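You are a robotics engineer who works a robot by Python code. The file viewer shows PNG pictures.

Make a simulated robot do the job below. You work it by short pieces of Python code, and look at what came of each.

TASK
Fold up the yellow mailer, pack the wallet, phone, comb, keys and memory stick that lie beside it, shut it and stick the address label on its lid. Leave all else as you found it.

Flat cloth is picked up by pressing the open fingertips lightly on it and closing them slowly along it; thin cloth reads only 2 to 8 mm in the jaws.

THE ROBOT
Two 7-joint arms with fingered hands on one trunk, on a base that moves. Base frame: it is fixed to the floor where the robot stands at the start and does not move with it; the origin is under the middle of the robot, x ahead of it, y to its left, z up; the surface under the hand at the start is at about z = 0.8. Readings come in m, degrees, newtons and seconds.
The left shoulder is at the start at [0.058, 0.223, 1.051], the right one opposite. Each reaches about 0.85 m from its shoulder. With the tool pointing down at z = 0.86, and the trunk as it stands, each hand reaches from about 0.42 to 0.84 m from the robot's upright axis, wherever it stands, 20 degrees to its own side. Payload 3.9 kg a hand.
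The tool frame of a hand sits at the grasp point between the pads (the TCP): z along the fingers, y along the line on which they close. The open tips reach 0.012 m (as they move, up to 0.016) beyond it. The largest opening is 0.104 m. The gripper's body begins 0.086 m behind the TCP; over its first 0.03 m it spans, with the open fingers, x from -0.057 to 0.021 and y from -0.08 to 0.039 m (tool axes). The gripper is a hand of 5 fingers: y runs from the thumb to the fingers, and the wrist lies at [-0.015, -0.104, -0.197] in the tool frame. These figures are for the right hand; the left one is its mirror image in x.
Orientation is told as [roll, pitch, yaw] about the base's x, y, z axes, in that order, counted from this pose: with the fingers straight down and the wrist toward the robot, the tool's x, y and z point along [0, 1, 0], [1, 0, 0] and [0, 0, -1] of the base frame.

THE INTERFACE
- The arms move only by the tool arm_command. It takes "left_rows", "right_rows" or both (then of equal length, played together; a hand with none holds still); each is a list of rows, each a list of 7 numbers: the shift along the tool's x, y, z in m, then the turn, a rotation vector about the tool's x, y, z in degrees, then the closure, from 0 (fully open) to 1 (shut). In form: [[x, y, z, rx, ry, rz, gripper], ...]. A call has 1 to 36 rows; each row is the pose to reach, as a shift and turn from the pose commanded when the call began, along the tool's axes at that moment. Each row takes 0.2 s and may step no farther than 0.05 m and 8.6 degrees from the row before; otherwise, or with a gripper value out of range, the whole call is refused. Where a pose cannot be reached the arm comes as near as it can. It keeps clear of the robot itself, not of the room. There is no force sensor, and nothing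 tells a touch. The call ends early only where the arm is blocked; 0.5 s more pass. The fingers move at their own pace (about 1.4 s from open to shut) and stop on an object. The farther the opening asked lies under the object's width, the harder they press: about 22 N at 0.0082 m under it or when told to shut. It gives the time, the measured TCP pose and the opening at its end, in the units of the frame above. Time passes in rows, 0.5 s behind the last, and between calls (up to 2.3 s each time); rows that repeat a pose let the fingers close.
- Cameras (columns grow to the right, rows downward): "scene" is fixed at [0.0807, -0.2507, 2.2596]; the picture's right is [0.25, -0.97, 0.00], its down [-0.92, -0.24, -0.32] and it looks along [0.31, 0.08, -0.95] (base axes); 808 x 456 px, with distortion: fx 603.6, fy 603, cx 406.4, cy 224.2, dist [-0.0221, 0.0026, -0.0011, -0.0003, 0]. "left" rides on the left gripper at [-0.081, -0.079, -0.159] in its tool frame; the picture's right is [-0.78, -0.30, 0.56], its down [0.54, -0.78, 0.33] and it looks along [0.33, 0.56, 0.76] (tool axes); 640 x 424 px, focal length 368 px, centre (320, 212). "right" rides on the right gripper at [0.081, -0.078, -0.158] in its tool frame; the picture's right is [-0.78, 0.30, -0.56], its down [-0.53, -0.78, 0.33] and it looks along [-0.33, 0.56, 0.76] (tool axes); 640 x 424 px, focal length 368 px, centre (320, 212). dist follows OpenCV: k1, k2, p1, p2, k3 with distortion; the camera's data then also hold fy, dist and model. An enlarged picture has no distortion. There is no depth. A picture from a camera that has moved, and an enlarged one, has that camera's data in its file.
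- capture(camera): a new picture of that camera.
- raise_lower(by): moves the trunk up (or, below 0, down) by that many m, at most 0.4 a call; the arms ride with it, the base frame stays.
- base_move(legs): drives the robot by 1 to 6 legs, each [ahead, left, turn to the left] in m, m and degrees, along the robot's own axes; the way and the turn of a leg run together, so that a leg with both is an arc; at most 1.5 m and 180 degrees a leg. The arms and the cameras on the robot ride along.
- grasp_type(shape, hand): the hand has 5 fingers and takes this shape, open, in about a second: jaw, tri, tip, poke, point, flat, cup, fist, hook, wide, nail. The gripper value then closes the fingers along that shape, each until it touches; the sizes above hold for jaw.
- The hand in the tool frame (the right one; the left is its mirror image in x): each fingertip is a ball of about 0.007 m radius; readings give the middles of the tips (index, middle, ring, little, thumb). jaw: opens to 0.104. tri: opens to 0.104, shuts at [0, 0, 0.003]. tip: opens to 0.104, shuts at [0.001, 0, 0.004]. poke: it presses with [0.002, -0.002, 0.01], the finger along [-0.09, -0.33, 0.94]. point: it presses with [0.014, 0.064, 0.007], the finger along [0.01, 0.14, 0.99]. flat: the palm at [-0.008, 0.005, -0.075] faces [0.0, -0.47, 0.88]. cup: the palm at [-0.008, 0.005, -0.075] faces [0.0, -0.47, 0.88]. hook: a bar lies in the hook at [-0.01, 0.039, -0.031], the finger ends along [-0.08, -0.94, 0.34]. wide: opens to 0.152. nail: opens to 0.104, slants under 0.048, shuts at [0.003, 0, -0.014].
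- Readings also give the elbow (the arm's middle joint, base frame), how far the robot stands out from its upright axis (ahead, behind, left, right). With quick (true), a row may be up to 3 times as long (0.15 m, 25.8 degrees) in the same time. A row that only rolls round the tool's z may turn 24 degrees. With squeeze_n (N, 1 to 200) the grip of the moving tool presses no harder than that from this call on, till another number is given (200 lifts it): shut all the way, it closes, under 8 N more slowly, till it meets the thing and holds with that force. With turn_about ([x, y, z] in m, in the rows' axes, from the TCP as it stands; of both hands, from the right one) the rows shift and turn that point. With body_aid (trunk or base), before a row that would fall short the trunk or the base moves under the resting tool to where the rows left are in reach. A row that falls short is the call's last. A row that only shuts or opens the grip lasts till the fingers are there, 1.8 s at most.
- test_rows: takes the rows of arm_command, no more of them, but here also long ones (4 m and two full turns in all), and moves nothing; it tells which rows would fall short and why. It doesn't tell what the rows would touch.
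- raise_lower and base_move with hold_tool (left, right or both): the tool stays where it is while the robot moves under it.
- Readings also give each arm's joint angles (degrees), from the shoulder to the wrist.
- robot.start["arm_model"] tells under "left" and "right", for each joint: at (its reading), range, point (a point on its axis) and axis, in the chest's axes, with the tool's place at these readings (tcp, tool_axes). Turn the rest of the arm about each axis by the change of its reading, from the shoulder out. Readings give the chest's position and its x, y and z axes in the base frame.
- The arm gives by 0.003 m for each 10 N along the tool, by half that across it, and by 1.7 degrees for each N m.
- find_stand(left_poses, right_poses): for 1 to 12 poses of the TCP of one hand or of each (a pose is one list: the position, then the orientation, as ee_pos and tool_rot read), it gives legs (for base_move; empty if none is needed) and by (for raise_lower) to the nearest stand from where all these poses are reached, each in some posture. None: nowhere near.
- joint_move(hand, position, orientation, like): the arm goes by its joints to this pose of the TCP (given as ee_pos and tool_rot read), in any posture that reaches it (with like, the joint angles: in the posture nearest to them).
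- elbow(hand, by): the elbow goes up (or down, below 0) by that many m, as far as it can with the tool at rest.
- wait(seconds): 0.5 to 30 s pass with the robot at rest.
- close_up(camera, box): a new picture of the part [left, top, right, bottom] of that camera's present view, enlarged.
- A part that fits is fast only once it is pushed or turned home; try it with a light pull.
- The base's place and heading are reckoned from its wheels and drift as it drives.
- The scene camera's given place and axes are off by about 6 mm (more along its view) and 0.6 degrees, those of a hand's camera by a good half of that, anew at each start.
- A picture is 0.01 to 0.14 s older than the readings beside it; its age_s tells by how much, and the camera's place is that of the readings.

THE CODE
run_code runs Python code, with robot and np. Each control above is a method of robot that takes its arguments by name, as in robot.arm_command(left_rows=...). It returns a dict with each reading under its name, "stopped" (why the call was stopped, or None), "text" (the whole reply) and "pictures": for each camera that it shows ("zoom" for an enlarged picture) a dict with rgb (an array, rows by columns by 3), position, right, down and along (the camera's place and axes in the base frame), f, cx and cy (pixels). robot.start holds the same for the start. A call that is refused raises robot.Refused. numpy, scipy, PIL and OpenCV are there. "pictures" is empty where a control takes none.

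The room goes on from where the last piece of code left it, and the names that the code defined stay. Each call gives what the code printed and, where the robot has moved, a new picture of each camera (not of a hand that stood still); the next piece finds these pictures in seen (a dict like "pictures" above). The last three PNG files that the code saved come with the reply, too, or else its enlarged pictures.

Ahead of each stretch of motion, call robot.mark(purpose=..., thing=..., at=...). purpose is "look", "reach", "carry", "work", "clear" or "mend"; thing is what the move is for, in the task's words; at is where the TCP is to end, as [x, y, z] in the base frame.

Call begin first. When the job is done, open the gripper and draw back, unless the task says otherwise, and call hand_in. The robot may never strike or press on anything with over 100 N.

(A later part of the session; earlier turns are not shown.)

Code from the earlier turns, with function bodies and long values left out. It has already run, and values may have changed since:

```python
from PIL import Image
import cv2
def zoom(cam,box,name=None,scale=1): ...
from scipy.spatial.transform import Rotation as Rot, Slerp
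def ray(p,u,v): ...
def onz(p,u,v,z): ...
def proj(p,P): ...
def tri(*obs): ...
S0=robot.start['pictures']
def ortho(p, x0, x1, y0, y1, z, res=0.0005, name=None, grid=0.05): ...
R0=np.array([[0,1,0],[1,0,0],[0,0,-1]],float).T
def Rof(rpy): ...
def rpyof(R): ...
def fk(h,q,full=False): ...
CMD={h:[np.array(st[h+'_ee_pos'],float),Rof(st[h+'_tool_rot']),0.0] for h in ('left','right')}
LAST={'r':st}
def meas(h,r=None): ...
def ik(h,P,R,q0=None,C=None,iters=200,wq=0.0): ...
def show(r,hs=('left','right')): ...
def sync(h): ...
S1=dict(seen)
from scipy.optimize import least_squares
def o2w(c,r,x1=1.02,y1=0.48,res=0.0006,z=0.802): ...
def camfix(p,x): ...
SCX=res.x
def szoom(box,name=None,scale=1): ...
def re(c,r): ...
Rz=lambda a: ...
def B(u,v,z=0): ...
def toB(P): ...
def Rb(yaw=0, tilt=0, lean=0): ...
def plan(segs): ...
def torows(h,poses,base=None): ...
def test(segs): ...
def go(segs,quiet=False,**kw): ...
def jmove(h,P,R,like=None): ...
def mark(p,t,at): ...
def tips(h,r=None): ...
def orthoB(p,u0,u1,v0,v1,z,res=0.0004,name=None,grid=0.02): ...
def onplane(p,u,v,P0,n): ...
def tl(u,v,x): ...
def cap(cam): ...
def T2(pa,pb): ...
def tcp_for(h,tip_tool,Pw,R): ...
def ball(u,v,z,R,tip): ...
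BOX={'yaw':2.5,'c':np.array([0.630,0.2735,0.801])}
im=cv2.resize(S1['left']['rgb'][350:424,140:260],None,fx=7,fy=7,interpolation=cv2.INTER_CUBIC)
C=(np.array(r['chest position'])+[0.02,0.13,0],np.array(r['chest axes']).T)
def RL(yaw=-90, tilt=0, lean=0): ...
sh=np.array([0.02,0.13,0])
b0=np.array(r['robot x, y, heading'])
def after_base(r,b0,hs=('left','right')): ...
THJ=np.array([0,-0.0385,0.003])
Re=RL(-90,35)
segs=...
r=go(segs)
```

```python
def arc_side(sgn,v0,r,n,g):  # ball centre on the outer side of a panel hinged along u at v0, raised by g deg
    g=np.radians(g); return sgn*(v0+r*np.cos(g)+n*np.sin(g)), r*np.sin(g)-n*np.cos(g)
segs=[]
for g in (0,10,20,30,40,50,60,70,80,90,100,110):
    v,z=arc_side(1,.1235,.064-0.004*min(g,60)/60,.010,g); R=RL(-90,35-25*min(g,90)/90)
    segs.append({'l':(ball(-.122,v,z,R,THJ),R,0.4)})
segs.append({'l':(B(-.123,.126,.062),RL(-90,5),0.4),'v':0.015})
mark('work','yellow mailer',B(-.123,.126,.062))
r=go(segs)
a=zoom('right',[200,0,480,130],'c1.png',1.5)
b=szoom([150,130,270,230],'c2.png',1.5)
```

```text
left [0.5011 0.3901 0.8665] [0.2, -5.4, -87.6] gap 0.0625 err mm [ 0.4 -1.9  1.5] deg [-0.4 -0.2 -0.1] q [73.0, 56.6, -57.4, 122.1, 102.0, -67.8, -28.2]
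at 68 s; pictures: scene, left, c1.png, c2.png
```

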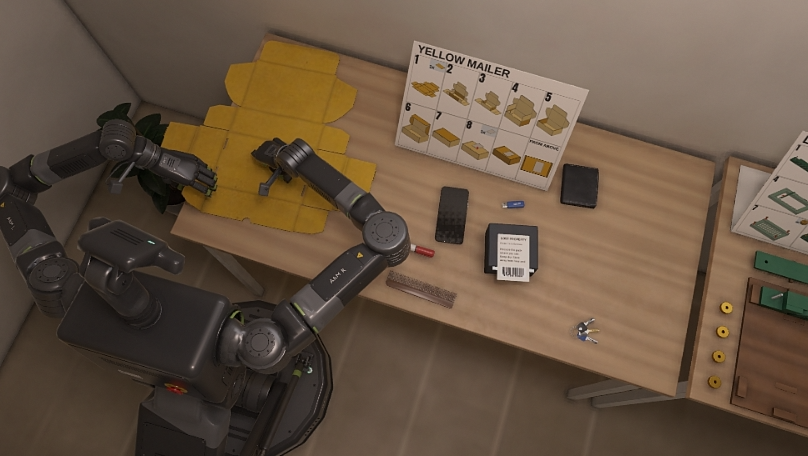

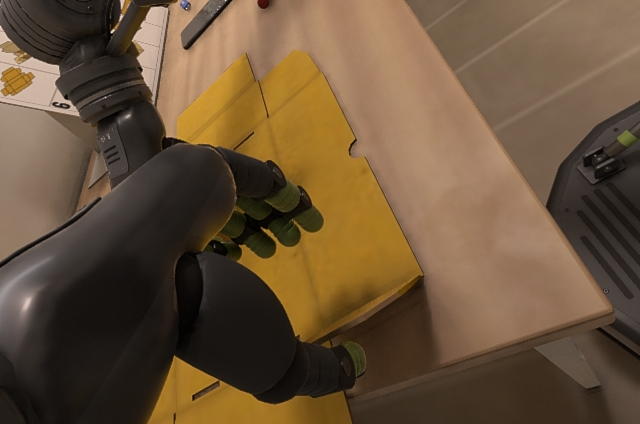

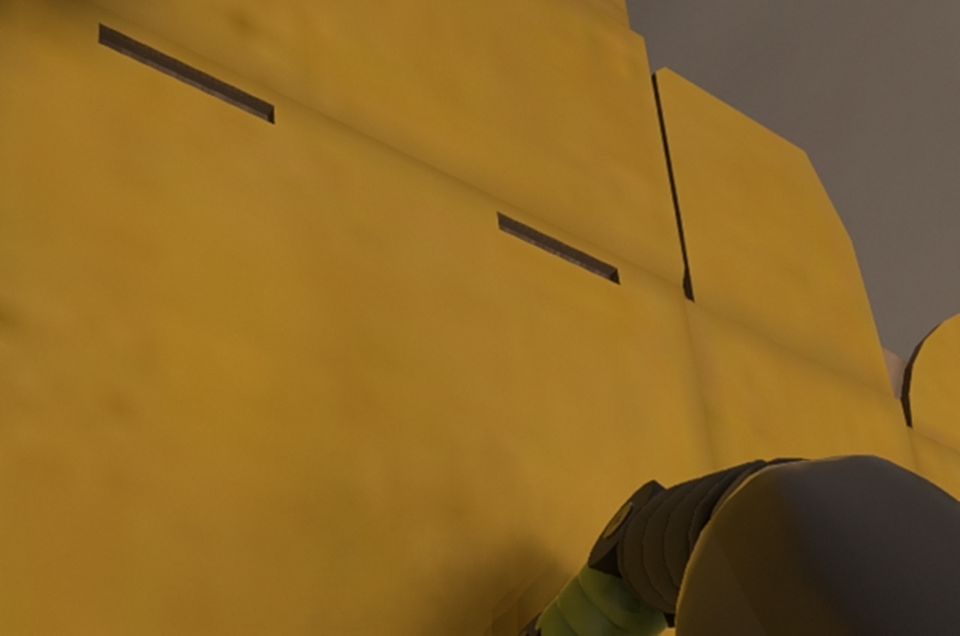

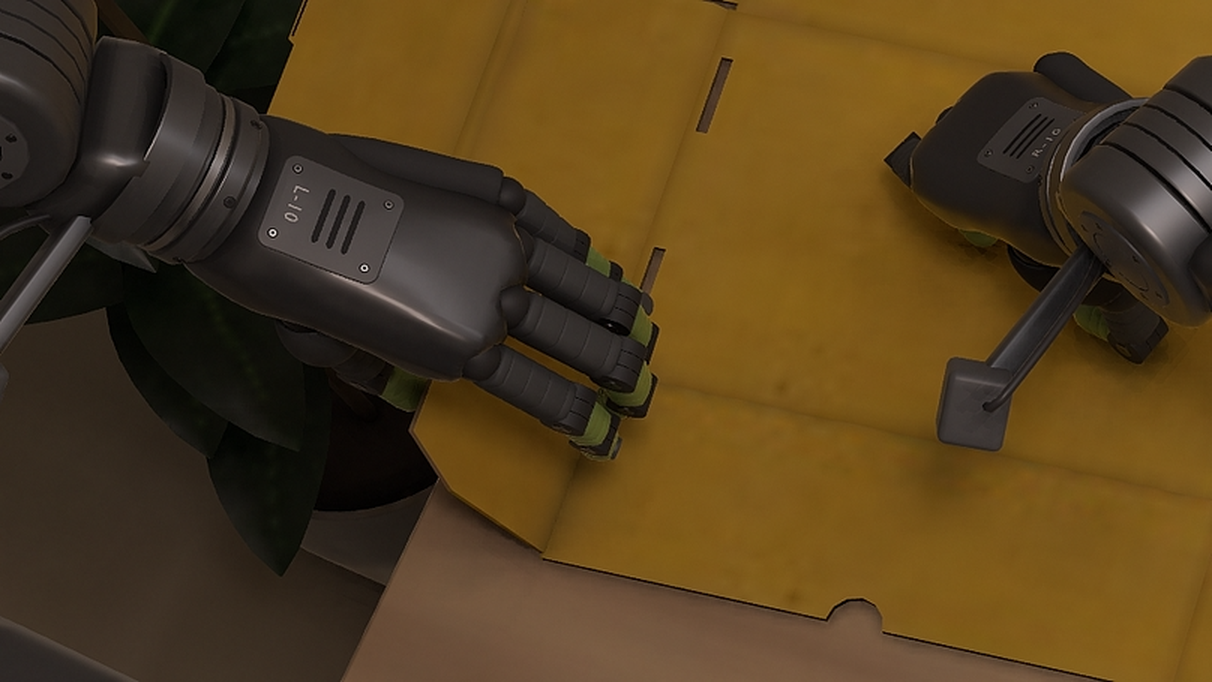

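```python
a=zoom('left',[280,250,460,400],'c1.png',2)
def rotpt(P,P0,ax,deg): return P0+Rot.from_rotvec(np.array(ax)*np.radians(deg)).apply(np.array(P)-P0)
for g in (40,50,55,60,65,70):
    X=B(*rotpt([-.140,.199,0.0015],np.array([0,.1235,0]),[1,0,0],g))
    print(g,proj(b,X)*1.5,proj(a,X)*2)
print(proj(b,B(-.1576,.123,0.0015))*1.5,proj(a,B(-.1576,.123,0.0015))*2, toB(tips('left')[4]))
```

```text
40 [[361.2522 438.4085]] [[832.534  698.7076]]
50 [[377.0629 434.3549]] [[735.6421 564.0162]]
55 [[387.1169 433.2961]] [[688.492  490.8628]]
60 [[398.5095 432.9035]] [[643.2982 415.5566]]
65 [[411.1531 433.1852]] [[600.7978 339.4338]]
70 [[424.9473 434.143 ]] [[561.6275 263.7995]]
[[534.6669 559.3288]] [[954.3442 140.4225]] [-0.1226  0.1624  0.056 ]
at 68 s; pictures: c1.png
```

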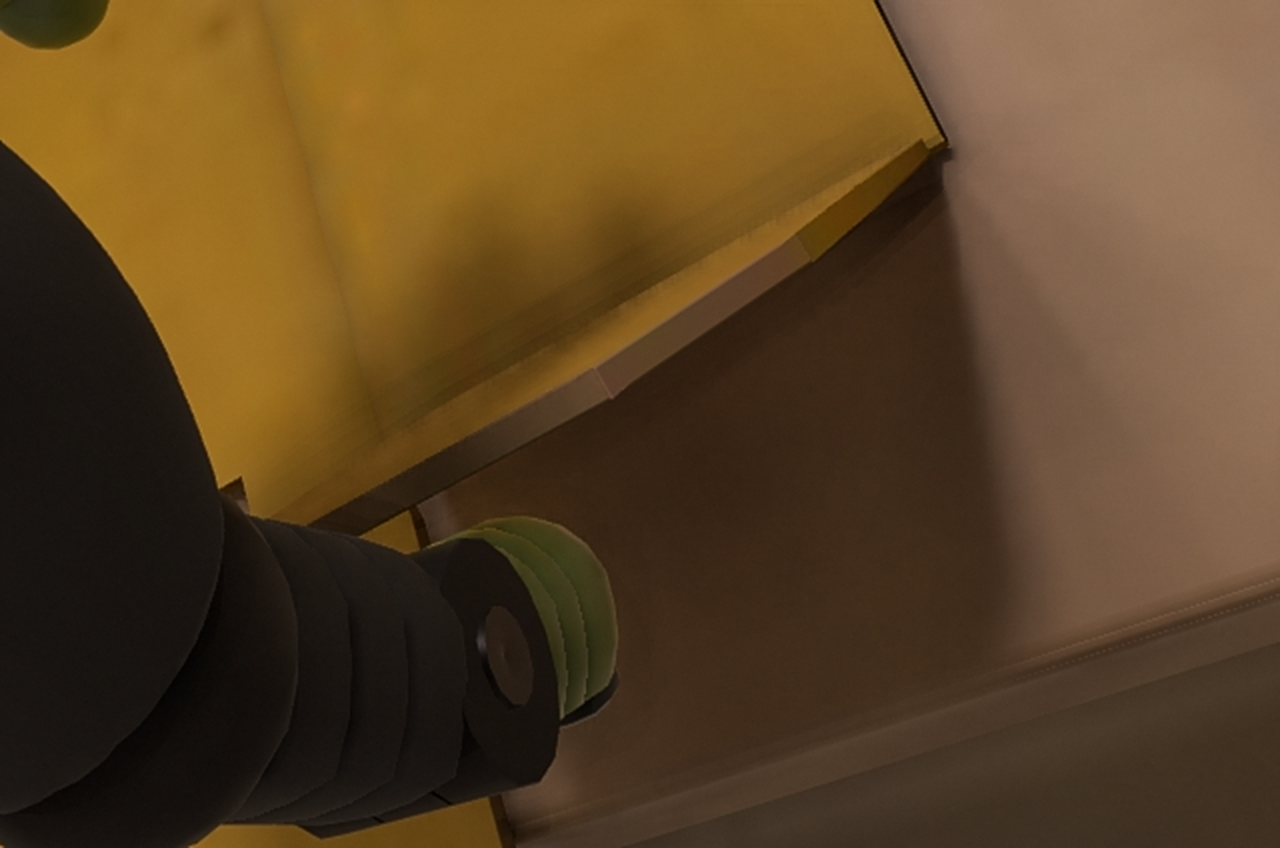

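```python
def ear_pose(th,g,psi,d=0.056,h=0.043,gy=None,side=1,back=False):
    th,g,psi=np.radians([th,g,psi]); gy=g if gy is None else np.radians(gy)
    s=-1 if back else 1
    eh=np.array([-s*np.cos(th),0,np.sin(th)]); nw=np.array([s*np.sin(th),0,np.cos(th)]); V=np.array([0,side,0.])
    P=np.array([-s*0.0795,side*0.1235,0])+h*eh+d*(np.cos(g)*V+np.sin(g)*nw)
    ed=np.cos(gy)*V+np.sin(gy)*nw; y=-np.sin(gy)*V+np.cos(gy)*nw
    z=-(np.cos(psi)*ed+np.sin(psi)*eh); R=Rz(BOX['yaw'])@np.stack([np.cross(y,z),y,z],1)
    return B(*P)-R@np.array([0,0,0.0035]),R
path=[(0,64,15,None),(12,64,22,None),(24,64,30,None),(36,64,38,None),(48,62,46,None),(60,56,54,None),(70,45,60,None),(78,30,64,None),(84,15,68,None),(86,0,70,None),(84,-15,70,-10),(82,-30,70,-18),(80,-45,70,-25)]
segs=[{'l':ear_pose(t,g,p,gy=gy)} for t,g,p,gy in path]
for s in segs:
    q,e,pp=ik('left',*s['l']); print(toB(s['l'][0]),rpyof(s['l'][1]).round(),q.round(),round(e,4))
test(segs)
```

```text
[-0.1234  0.1495  0.0534] [ 15. -26. -88.] [ 50.  75. -49. 129. 117. -36. -61.] 0.0
[-0.1118  0.1495  0.0613] [  9. -25. -82.] [ 54.  73. -49. 127. 114. -40. -50.] 0.0
[-0.0988  0.1494  0.0667] [  4. -24. -76.] [ 58.  70. -50. 124. 110. -43. -40.] 0.0001
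[-0.085   0.1493  0.0693] [ -1. -21. -72.] [ 62.  67. -51. 121. 107. -48. -32.] 0.0
[-0.0716  0.1509  0.0683] [ -6. -18. -66.] [ 64.  65. -53. 118. 105. -50. -24.] 0.0001
[-0.0607  0.156   0.0638] [-10. -16. -57.] [ 65.  65. -54. 117. 101. -50. -14.] 0.0
[-0.0569  0.1643  0.0572] [-16. -14. -44.] [ 65.  68. -56. 120.  93. -46.   2.] 0.0
[-0.061   0.1733  0.0511] [-20. -10. -28.] [ 64.  71. -57. 126.  77. -45.  30.] 0.0001
[-0.0696  0.1789  0.0475] [-20.  -6. -13.] [ 64.  71. -57. 133.  60. -54.  57.] 0.0
[-0.0827  0.1807  0.0462] [-20.  -4.   2.] [ 62.  68. -56. 140.  47. -69.  80.] 0.0
[-0.099   0.1788  0.0445] [-21.  -6.  13.] [ 36.  45. -24. 142.  36. -94.  71.] 0.0219
[-0.114   0.1731  0.0419] [-22.  -8.  21.] [  28.   15.  -12.  142.   11. -113.   49.] 0.0439
[-0.127   0.1642  0.0386] [-24.  -9.  28.] [  37.   27.  -34.  142.    8. -113.   76.] 0.0587
22 rows: left hand would fall short: row 20, 21, 22 (row 20: joint 4 at its end (1 is at the shoulder); short by 0.01 m and 5.0 degrees; the last pose is in reach with the trunk moved by 0.1 m; with body_aid the robot looks for a place from which the rows are in reach)
left fingertips at the last pose, as now bent (base frame): [[0.531, 0.438, 0.847], [0.525, 0.452, 0.84], [0.519, 0.467, 0.836], [0.511, 0.485, 0.842], [0.461, 0.408, 0.833]]
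at 68 s; pictures: scene
```

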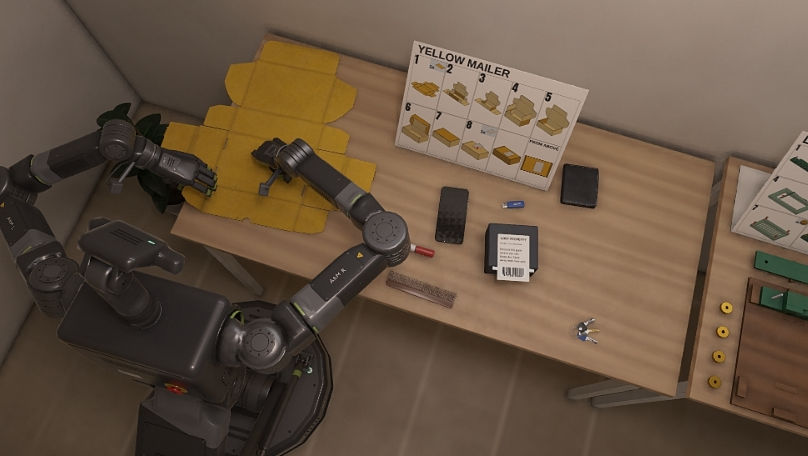

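```python
Rx=lambda a:Rot.from_euler('x',a,degrees=True).as_matrix()
Ry=lambda a:Rot.from_euler('y',a,degrees=True).as_matrix()
def RHS(up=0,dip=15,yaw=0,side=1):
    base=np.array([[0,0,-side],[1,0,0],[0,-side,0]],float).T
    return Rz(BOX['yaw']+yaw*side)@Rx(dip*side)@Ry(up)@base
IDX=np.array([-0.001,0.0585,0.0025])
def lidpose(al,rho=0.16,v=0.156):
    up=np.interp(al,[0,90,160],[30,8,5]); yw=np.interp(al,[0,60,160],[8,0,-22])
    R=RHS(up,15,yw); a=np.radians(al)
    return ball(0.081+rho*np.cos(a),v,rho*np.sin(a),R,IDX),R
q=None
for al in (-6,10,30,60,90,120,140,155,165):
    P,R=lidpose(al); q,e,pp=ik('left',P,R,q); print(al,toB(P),q.round(),round(e,4),pp[3],pp[5],'thumb',toB(P+R@[0,-0.06,0.002]))
R=RHS(30,15,8)
segs=[{'l':(B(-.115,.15,.105),RL(-90,15),0.2)},{'l':(ball(.24,.205,.04,R,IDX),R,0)},{'l':(ball(.24,.205,-.018,R,IDX),R,0)},{'l':(ball(.24,.158,-.018,R,IDX),R,0)}]
test(segs+[{'l':lidpose(al)} for al in range(0,161,10)])
```

```text
-6 [0.1901 0.144  0.0113] [ 74.  41. -72.  69. 104. -28.  69.] 0.0001 [0.4058 0.6983 0.9429] [0.6835 0.5833 0.9033] thumb [0.14   0.1272 0.0398]
10 [0.1871 0.1456 0.0537] [ 77.  44. -72.  72. 103. -31.  69.] 0.0 [0.4043 0.7079 0.9593] [0.6823 0.5885 0.9417] thumb [0.1353 0.1304 0.08  ]
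30 [0.1656 0.149  0.1015] [ 79.  48. -69.  79. 105. -32.  66.] 0.0001 [0.391  0.7269 0.9733] [0.6655 0.5986 0.9811] thumb [0.1109 0.1373 0.1233]
60 [0.1043 0.1547 0.1532] [ 78.  57. -66.  94. 107. -32.  63.] 0.0 [0.352  0.7625 0.9871] [0.6137 0.613  1.02  ] thumb [0.0465 0.1486 0.168 ]
90 [0.0234 0.1632 0.1676] [ 70.  67. -58. 107. 120. -31.  46.] 0.0001 [0.2979 0.7925 0.9872] [0.5536 0.6333 1.0214] thumb [-0.0361  0.166   0.1751]
120 [-0.0555  0.1702  0.1449] [ 56.  77. -51. 117. 135. -30.  27.] 0.0002 [0.2441 0.8121 0.9961] [0.498  0.6465 0.9965] thumb [-0.1143  0.1801  0.1511]
140 [-0.0968  0.1747  0.1083] [ 44.  81. -48. 119. 148. -31.   8.] 0.0 [0.2206 0.8173 0.9998] [0.4728 0.6544 0.9582] thumb [-0.1548  0.1894  0.1137]
155 [-0.1181  0.178   0.0724] [ 37.  80. -47. 118. 155. -33.  -5.] 0.0 [0.2149 0.817  0.9928] [0.4639 0.6597 0.9212] thumb [-0.1751  0.1962  0.0772]
165 [-0.1272  0.1791  0.046 ] [ 33.  79. -48. 116. 157. -34. -12.] 0.0 [0.2138 0.8154 0.9837] [0.4589 0.6612 0.8944] thumb [-0.1838  0.1985  0.0506]
40 rows: every row is in reach
left fingertips at the last pose, as now bent (base frame): [[0.533, 0.425, 0.864], [0.533, 0.429, 0.848], [0.535, 0.436, 0.833], [0.541, 0.452, 0.821], [0.46, 0.451, 0.865]]
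at 68 s; pictures: scene
```

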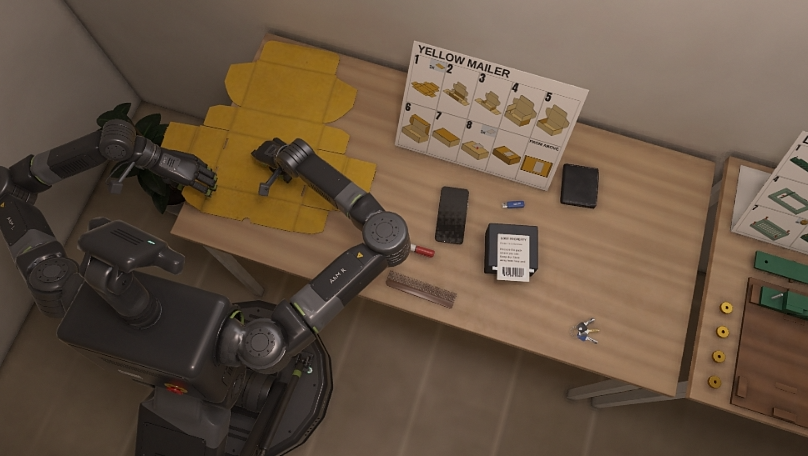

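```python
R=RHS(30,15,8)
mark('reach','yellow mailer',ball(.24,.158,-.018,R,IDX))
r=go([{'l':(B(-.115,.15,.105),RL(-90,15),0.1)}],quiet=True)
r=robot.grasp_type(shape='tip',hand='left'); CMD['left'][2]=0; LAST['r']=r
r=go([{'l':(ball(.24,.206,.04,R,IDX),R,0)},{'l':(ball(.24,.206,-.019,R,IDX),R,0),'v':0.02},{'l':(ball(.24,.158,-.019,R,IDX),R,0),'v':0.016}])
print(r['left_fingertips'],[toB(t) for t in tips('left')])
b=szoom([170,40,330,160],'c2.png',1.5)
```

```text
left [0.8097 0.4199 0.8111] [-73.2, 29.1, 18.7] gap 0.0964 err mm [-2.9 -5.7 -1. ] deg [-0.4  0.1 -0.1] q [76.7, 42.4, -77.8, 70.1, 108.8, -25.1, 66.9]
[[0.0002, 0.0584, 0.0021], [0.0087, -0.0035, -0.0469], [0.0252, -0.0071, -0.0551], [0.0372, -0.0085, -0.0625], [0.0001, -0.0601, 0.0003]] [array([ 0.2361,  0.1527, -0.021 ]), array([0.1732, 0.1858, 0.0144]), array([0.1604, 0.1952, 0.0044]), array([ 0.1519,  0.2038, -0.0031]), array([0.1365, 0.1255, 0.0372])]
at 76 s; pictures: scene, left, c2.png
```

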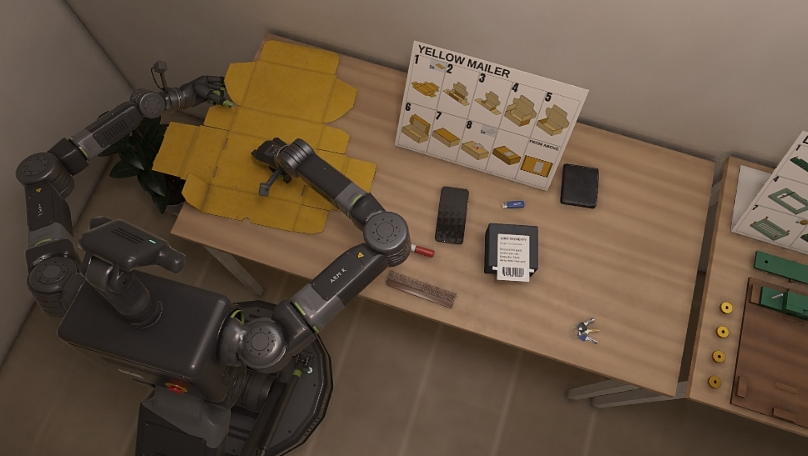

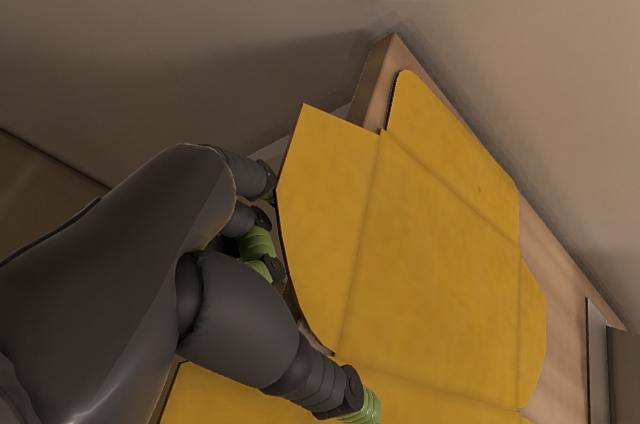

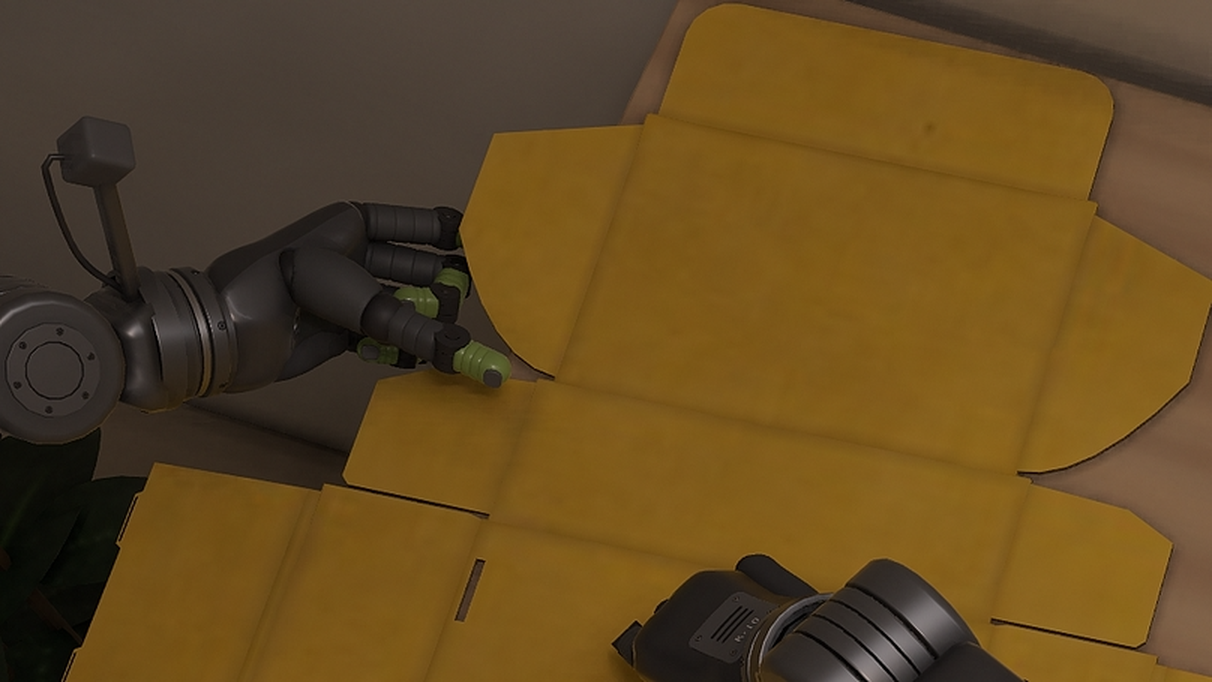

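```python
def resync(h,k=0.7,kr=0.5):
    p,R=meas(h); CMD[h][0]=CMD[h][0]+k*(p-CMD[h][0])
    CMD[h][1]=Rot.from_rotvec(kr*Rot.from_matrix(R@CMD[h][1].T).as_rotvec()).as_matrix()@CMD[h][1]
resync('left')
mark('work','yellow mailer',lidpose(70,v=0.152)[0])
r=go([{'l':lidpose(al,v=0.153)} for al in (-2,3,9,16,24,32,40,48,56,63,70)])
b=szoom([170,20,400,200],'c2.png',1.5)
```

```text
left [0.701  0.4303 0.9676] [-74.6, 12.6, 3.7] gap 0.091 err mm [0.2 1.1 1.9] deg [0.  0.2 0. ] q [81.7, 61.9, -69.7, 98.5, 114.2, -29.9, 57.1]
at 79 s; pictures: scene, left, c2.png
```

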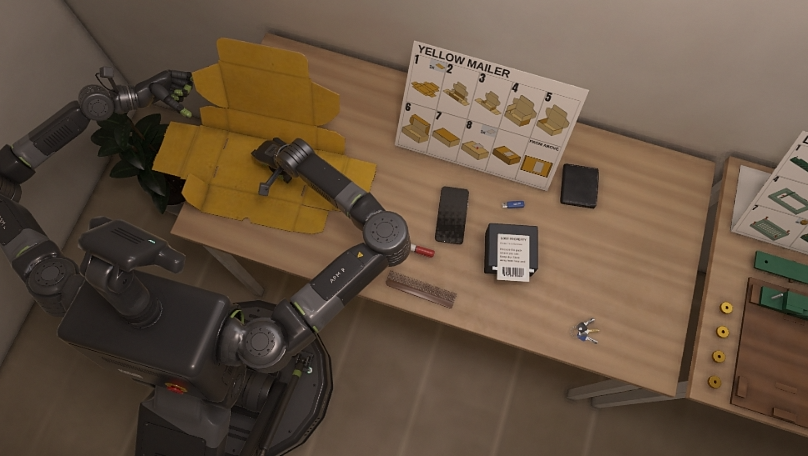

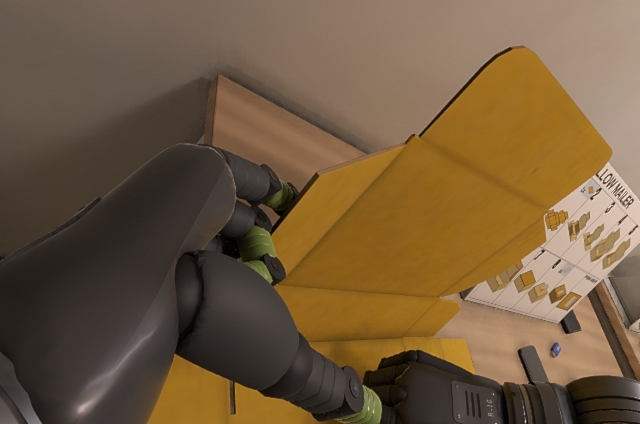

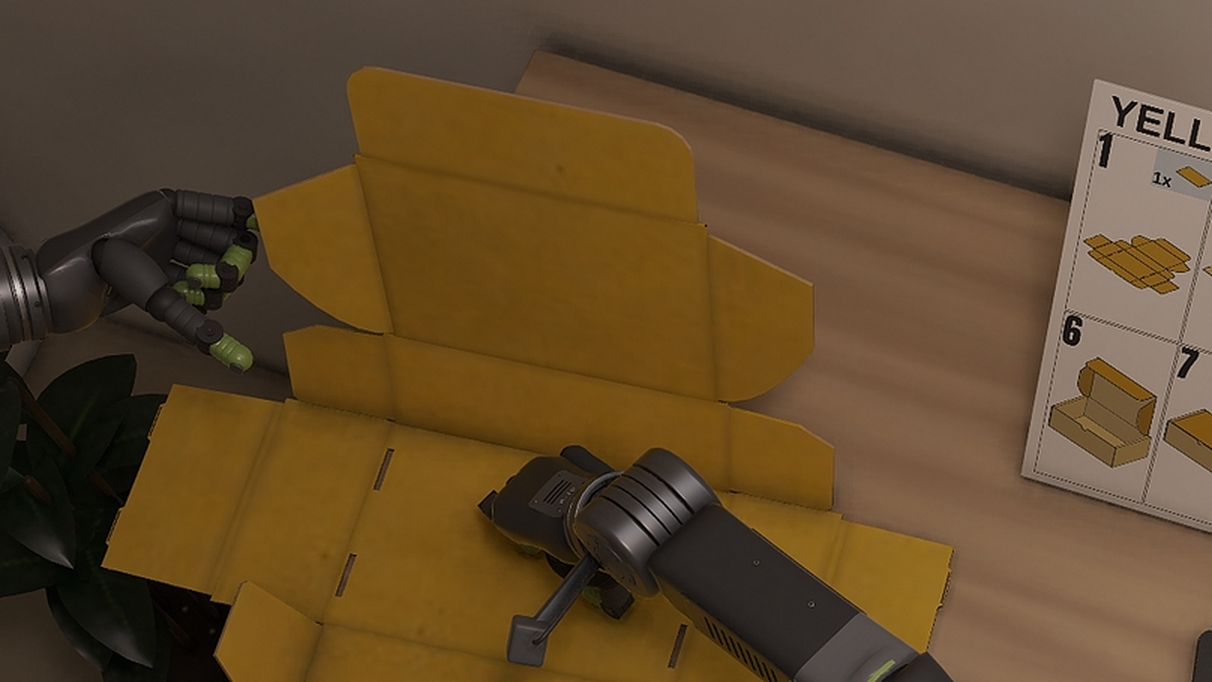

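```python
PAN={'base':(None,None,None,[(-.0795,.126),(-.0795,-.126),(.081,-.126),(.081,.126)]),
'front':('base',(-.0795,0),(0,1,0),[(-.0795,.1235),(-.158,.1235),(-.158,-.1235),(-.0795,-.1235)]),
'back':('base',(.081,0),(0,-1,0),[(.081,.1235),(.1595,.1235),(.1595,-.1235),(.081,-.1235)]),
'lid':('back',(.1595,0),(0,-1,0),[(.1595,.116),(.3155,.116),(.3155,-.116),(.1595,-.116)]),
'tuck':('lid',(.3155,0),(0,-1,0),[(.3155,.111),(.372,.111),(.384,.105),(.389,.093),(.389,-.093),(.384,-.105),(.372,-.111),(.3155,-.111)])}
for s,n in ((1,'L'),(-1,'R')):
    f=lambda l:[(u,s*v) for u,v in l]
    PAN['eF'+n]=('front',(0,s*.1235),(s,0,0),f([(-.083,.1235),(-.083,.198),(-.140,.199),(-.154,.172),(-.156,.1235)]))
    PAN['eB'+n]=('back',(0,s*.1235),(s,0,0),f([(.085,.1235),(.085,.199),(.142,.199),(.155,.172),(.157,.1235)]))
    PAN['fl'+n]=('lid',(0,s*.114),(s,0,0),f([(.162,.114),(.168,.135),(.19,.162),(.23,.1855),(.2855,.185),(.309,.114)]))
    PAN['out'+n]=('base',(0,s*.126),(s,0,0),f([(-.0805,.126),(-.0805,.206),(.081,.206),(.081,.126)]))
    PAN['st'+n]=('out'+n,(0,s*.206),(s,0,0),f([(-.0775,.206),(-.0775,.213),(.0775,.213),(.0775,.206)]))
    PAN['in'+n]=('st'+n,(0,s*.213),(s,0,0),f([(-.0775,.213),(-.0737,.288),(.0737,.288),(.0775,.213)]))
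ANG={k:0.0 for k in PAN}; ANG['eFL']=64
def mpt(name,uv,A=None,w=0.0,box=None):
    A=A or ANG; P=np.atleast_2d(np.array(uv,float)); P=np.c_[P,np.full(len(P),w)]
    while PAN[name][0]:
        par,h,ax,_=PAN[name]; h=np.r_[h,0.]
        P=h+Rot.from_rotvec(np.array(ax,float)*np.radians(A[name])).apply(P-h); name=par
    bx=box or BOX
    return P@Rz(bx['yaw']).T+bx['c']
def overlay(p,name,scale=1.5,A=None,gain=1.3):
    im=cv2.resize(p['rgb'],None,fx=scale,fy=scale,interpolation=cv2.INTER_CUBIC); im=np.clip(im*gain,0,255).astype(np.uint8)
    for k in PAN:
        W=mpt(k,PAN[k][3],A)
        for i in range(len(W)):
            L=np.linspace(W[i],W[(i+1)%len(W)],8); L=L[(L-p['position'])@np.array(p['along'])>0.03]
            if len(L)>1: cv2.polylines(im,[((proj(p,L)+0.5)*scale*8).astype(np.int32)],False,(0,255,255),1,cv2.LINE_AA,3)
    Image.fromarray(im).save(name)
def fit(picks,free,pose=False):
    # picks: (picture, scale, panel, (u,v), (px,py))
    def unpack(x):
        A=dict(ANG); A.update(dict(zip(free,x)))
        bx={'yaw':BOX['yaw']+x[-1],'c':BOX['c']+np.r_[x[-3:-1]/1000,0]} if pose else BOX
        return A,bx
    def res(x):
        A,bx=unpack(x)
        return np.concatenate([(proj(p,mpt(k,uv,A,0.001,bx))[0]-np.array(px)/s)/p['f']*np.linalg.norm(BOX['c']-p['position'])*1000 for p,s,k,uv,px in picks])
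    o=least_squares(res,np.array([ANG[k] for k in free]+([0,0,0] if pose else []),float))
    A,bx=unpack(o.x); ANG.update(A); BOX.update(bx)
    print({k:round(ANG[k],1) for k in free},BOX,'res mm',o.fun.round(1))
ANG.update(back=55,lid=10,flL=15)
fit([(b,1.5,'eBR',(.142,-.199),(833,446)),(b,1.5,'eBL',(.142,.199),(284,335)),(b,1.5,'lid',(.3155,.116),(354,155)),(b,1.5,'lid',(.3155,-.116),(707,225)),(b,1.5,'flL',(.2855,.185),(254,201)),(b,1.5,'flR',(.2855,-.185),(813,283)),(b,1.5,'inR',(.0737,-.288),(953,547)),(b,1.5,'inL',(.0737,.288),(172,384)),(b,1.5,'inL',(-.0737,.288),(102,566)),(b,1.5,'eFL',(-.083,.198),(243,582))],['back','lid','flL','eFL'],True)
overlay(b,'c1.png')
```

```text
{'back': np.float64(65.4), 'lid': np.float64(7.3), 'flL': np.float64(24.1), 'eFL': np.float64(60.8)} {'yaw': np.float64(2.410638261127439), 'c': array([0.6307, 0.2688, 0.803 ])} res mm [ 1.3  0.7 -0.6 -1.4  0.1 -0.7 -0.6 -0.1 -1.6  0.1 -0.1 -0.3 -0.3  0.7  1.9  1.2  0.   1.5 -0.  -1.6]
at 79 s; pictures: c1.png
```

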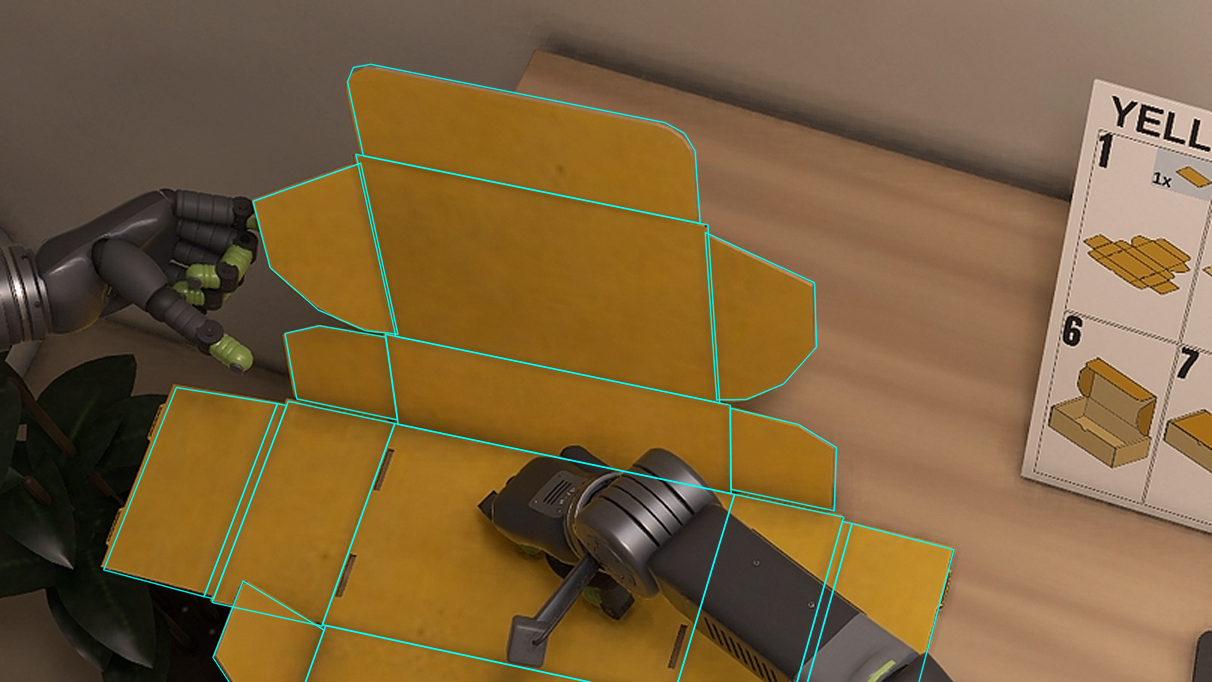

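```python
BOX['c'][1]=0.270
mark('work','yellow mailer',lidpose(122,v=0.152)[0])
zr=-0.0085
segs=[{'r':(B(-.005,-.05,zr),RL(72,5),None),'l':lidpose(73,v=0.152)},
      {'r':(B(-.003,-.15,zr),RL(82,5),None),'l':lidpose(82,v=0.152),'v':0.03},
      {'r':(B(0,-.252,zr),RL(90,5),None),'l':lidpose(90,v=0.152),'v':0.03},
      {'r':(B(0,-.252,zr-0.003),None,None),'l':lidpose(96,v=0.152)}]+[{'l':lidpose(al,v=0.152)} for al in (103,110,116,122)]
test(segs)
r=go(segs)
b=szoom([150,60,380,240])
ANG.update(back=115); overlay(b,'c1.png')
```

```text
15 rows: every row is in reach
left fingertips at the last pose, as now bent (base frame): [[0.612, 0.421, 0.94], [0.57, 0.482, 0.95], [0.567, 0.495, 0.937], [0.566, 0.505, 0.927], [0.506, 0.442, 0.952]]
right fingertips at the last pose, as now bent (base frame): [[0.638, 0.045, 0.806], [0.65, 0.011, 0.836], [0.666, 0.008, 0.844], [0.677, 0.007, 0.851], [0.64, -0.012, 0.802]]
left [0.5662 0.4362 0.9488] [-74.9, 6.4, -9.3] gap 0.0953 err mm [2.6 2.2 3.9] deg [ 0.  -0.   0.2] q [59.8, 77.1, -55.5, 116.9, 137.2, -29.3, 25.6]
right [0.6412 0.0249 0.799 ] [-0.2, -4.7, 92.6] gap 0.0429 err mm [-0.1  6.7  7.5] deg [-0.3 -0.2  0.2] q [88.4, 52.7, -84.0, 77.2, 124.5, -72.3, -76.6]
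at 83 s; pictures: scene, right, left, c1.png
```

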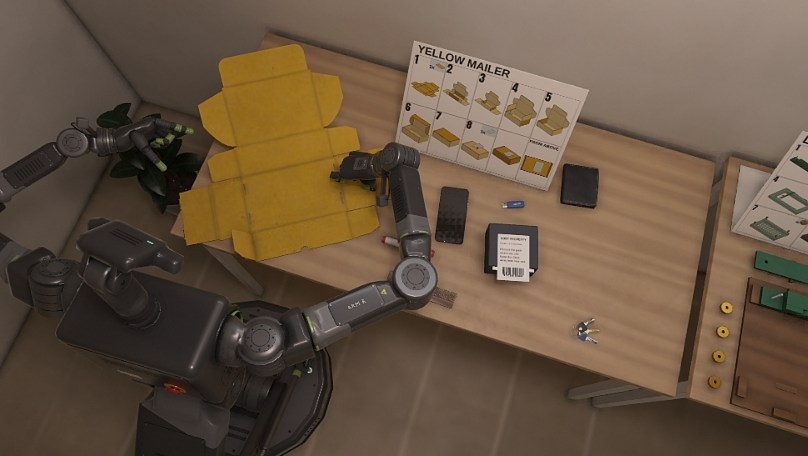

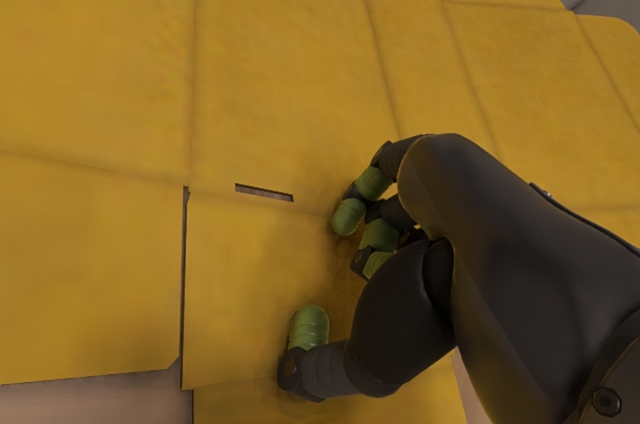

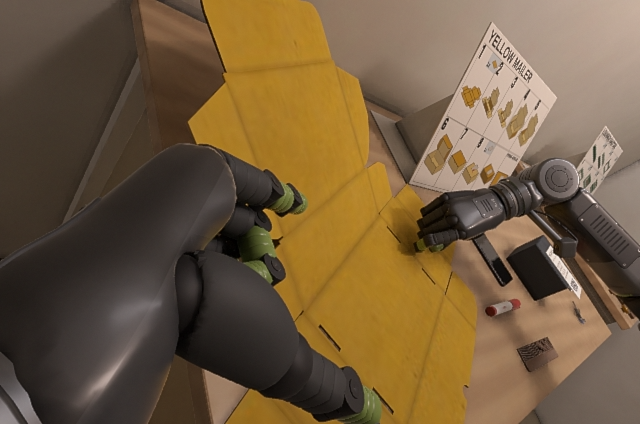

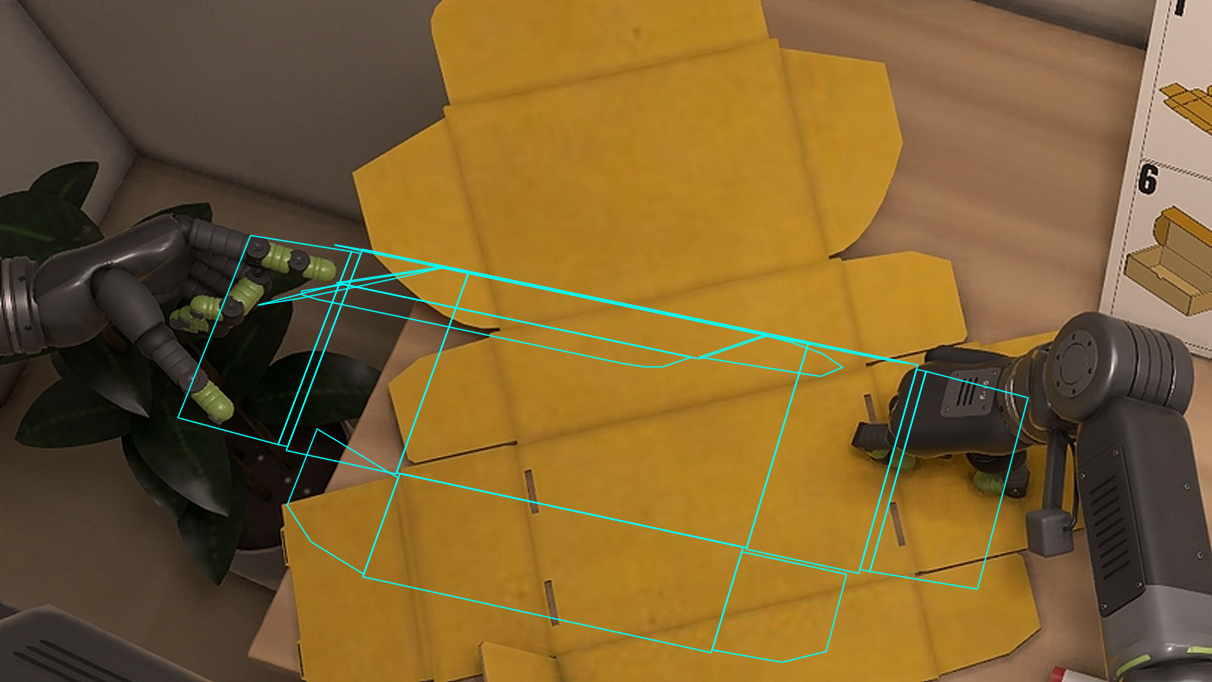

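```python
b=szoom([160,30,460,290],'c1.png',1.6)
ortho(b,0.30,1.05,-0.35,0.55,0.803,0.0008,'o1.png');
```

```text
at 85 s; pictures: c1.png, o1.png
```

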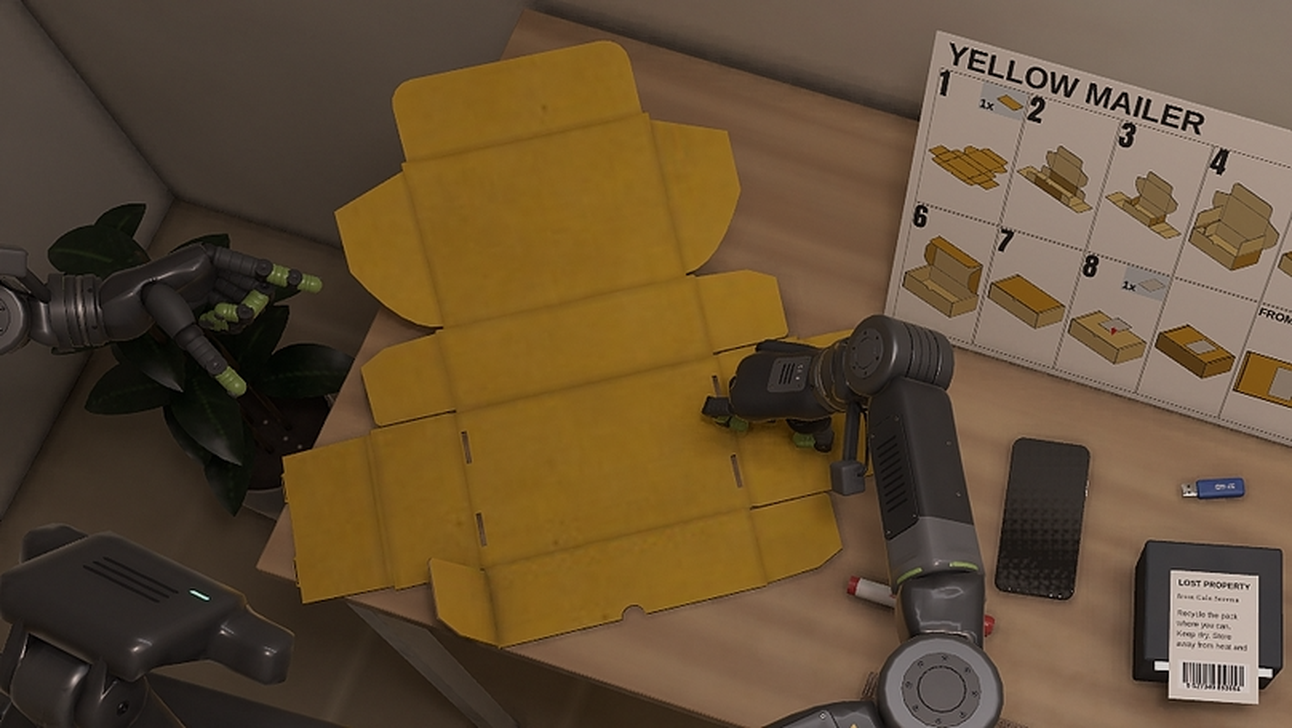

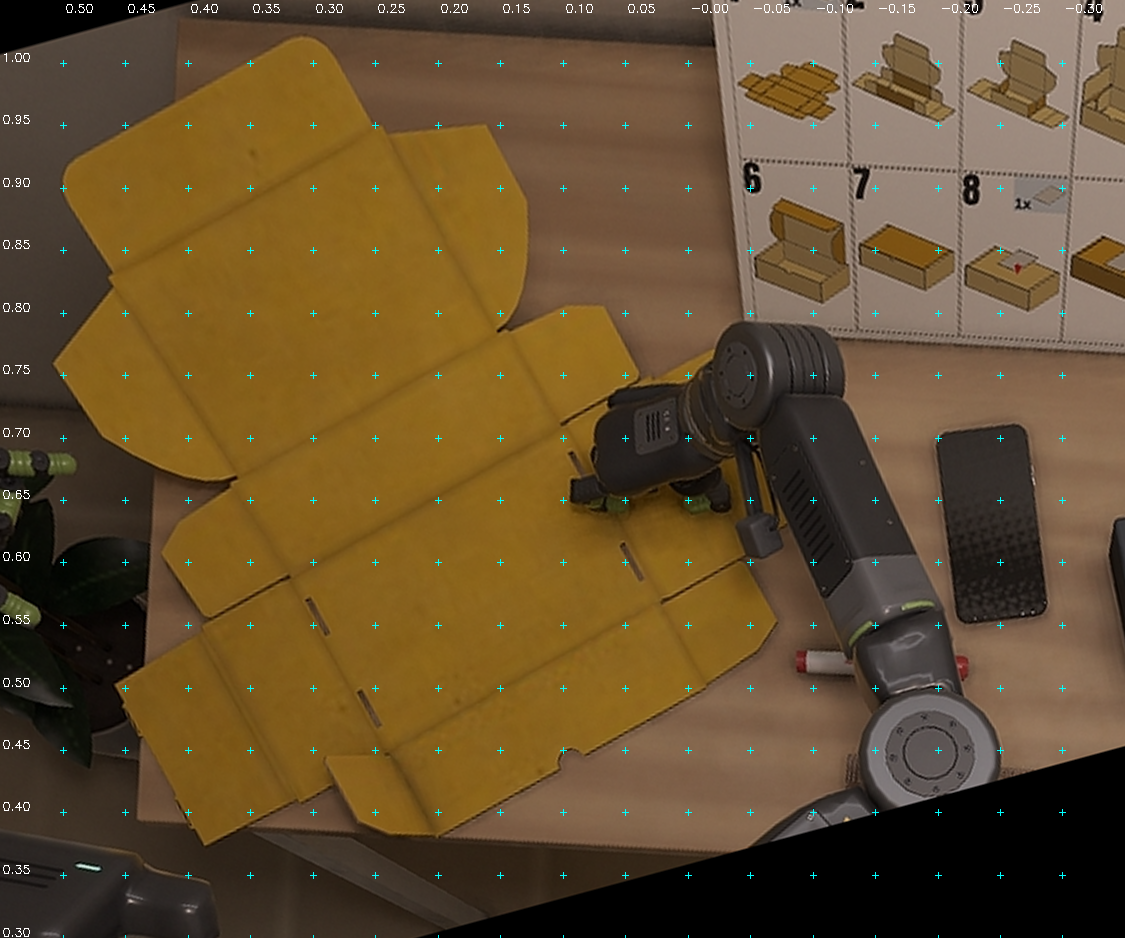

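```python
BOX={'yaw':29,'c':np.array([0.58,0.17,0.803])}
ANG.update(back=25,lid=0,flL=5)
fit([(b,1.6,'eBR',(.142,-.199),(778,276)),(b,1.6,'eBL',(.142,.199),(363,367)),(b,1.6,'lid',(.3155,.116),(401,162)),(b,1.6,'lid',(.3155,-.116),(648,112)),(b,1.6,'flL',(.2855,.185),(335,211)),(b,1.6,'flR',(.2855,-.185),(727,130)),(b,1.6,'inL',(.0737,.288),(283,457)),(b,1.6,'inL',(-.0737,.288),(303,603)),(b,1.6,'eFL',(-.083,.198),(434,558)),(b,1.6,'eFR',(-.14,-.199),(842,548)),(b,1.6,'front',(-.158,.1235),(499,647)),(b,1.6,'tuck',(.389,0),(508,60))],['back','lid','flL','eFL','tuck'],True)
overlay(b,'c1.png',1.6)
print(toB(tips('right')[4]))
```

```text
{'back': np.float64(20.4), 'lid': np.float64(10.7), 'flL': np.float64(2.3), 'eFL': np.float64(65.0), 'tuck': np.float64(-12.6)} {'yaw': np.float64(29.103496337739465), 'c': array([0.5776, 0.1688, 0.803 ])} res mm [-1.7  0.1 -0.8 -0.8  0.2  1.1  0.4 -0.  -0.   0.1  0.9 -0.8  0.4  0.1  0.6  0.5 -1.  -2.4  1.3  0.6 -0.1  1.3 -0.3  0.2]
[-0.0301 -0.1835  0.0088]
at 85 s; pictures: c1.png
```

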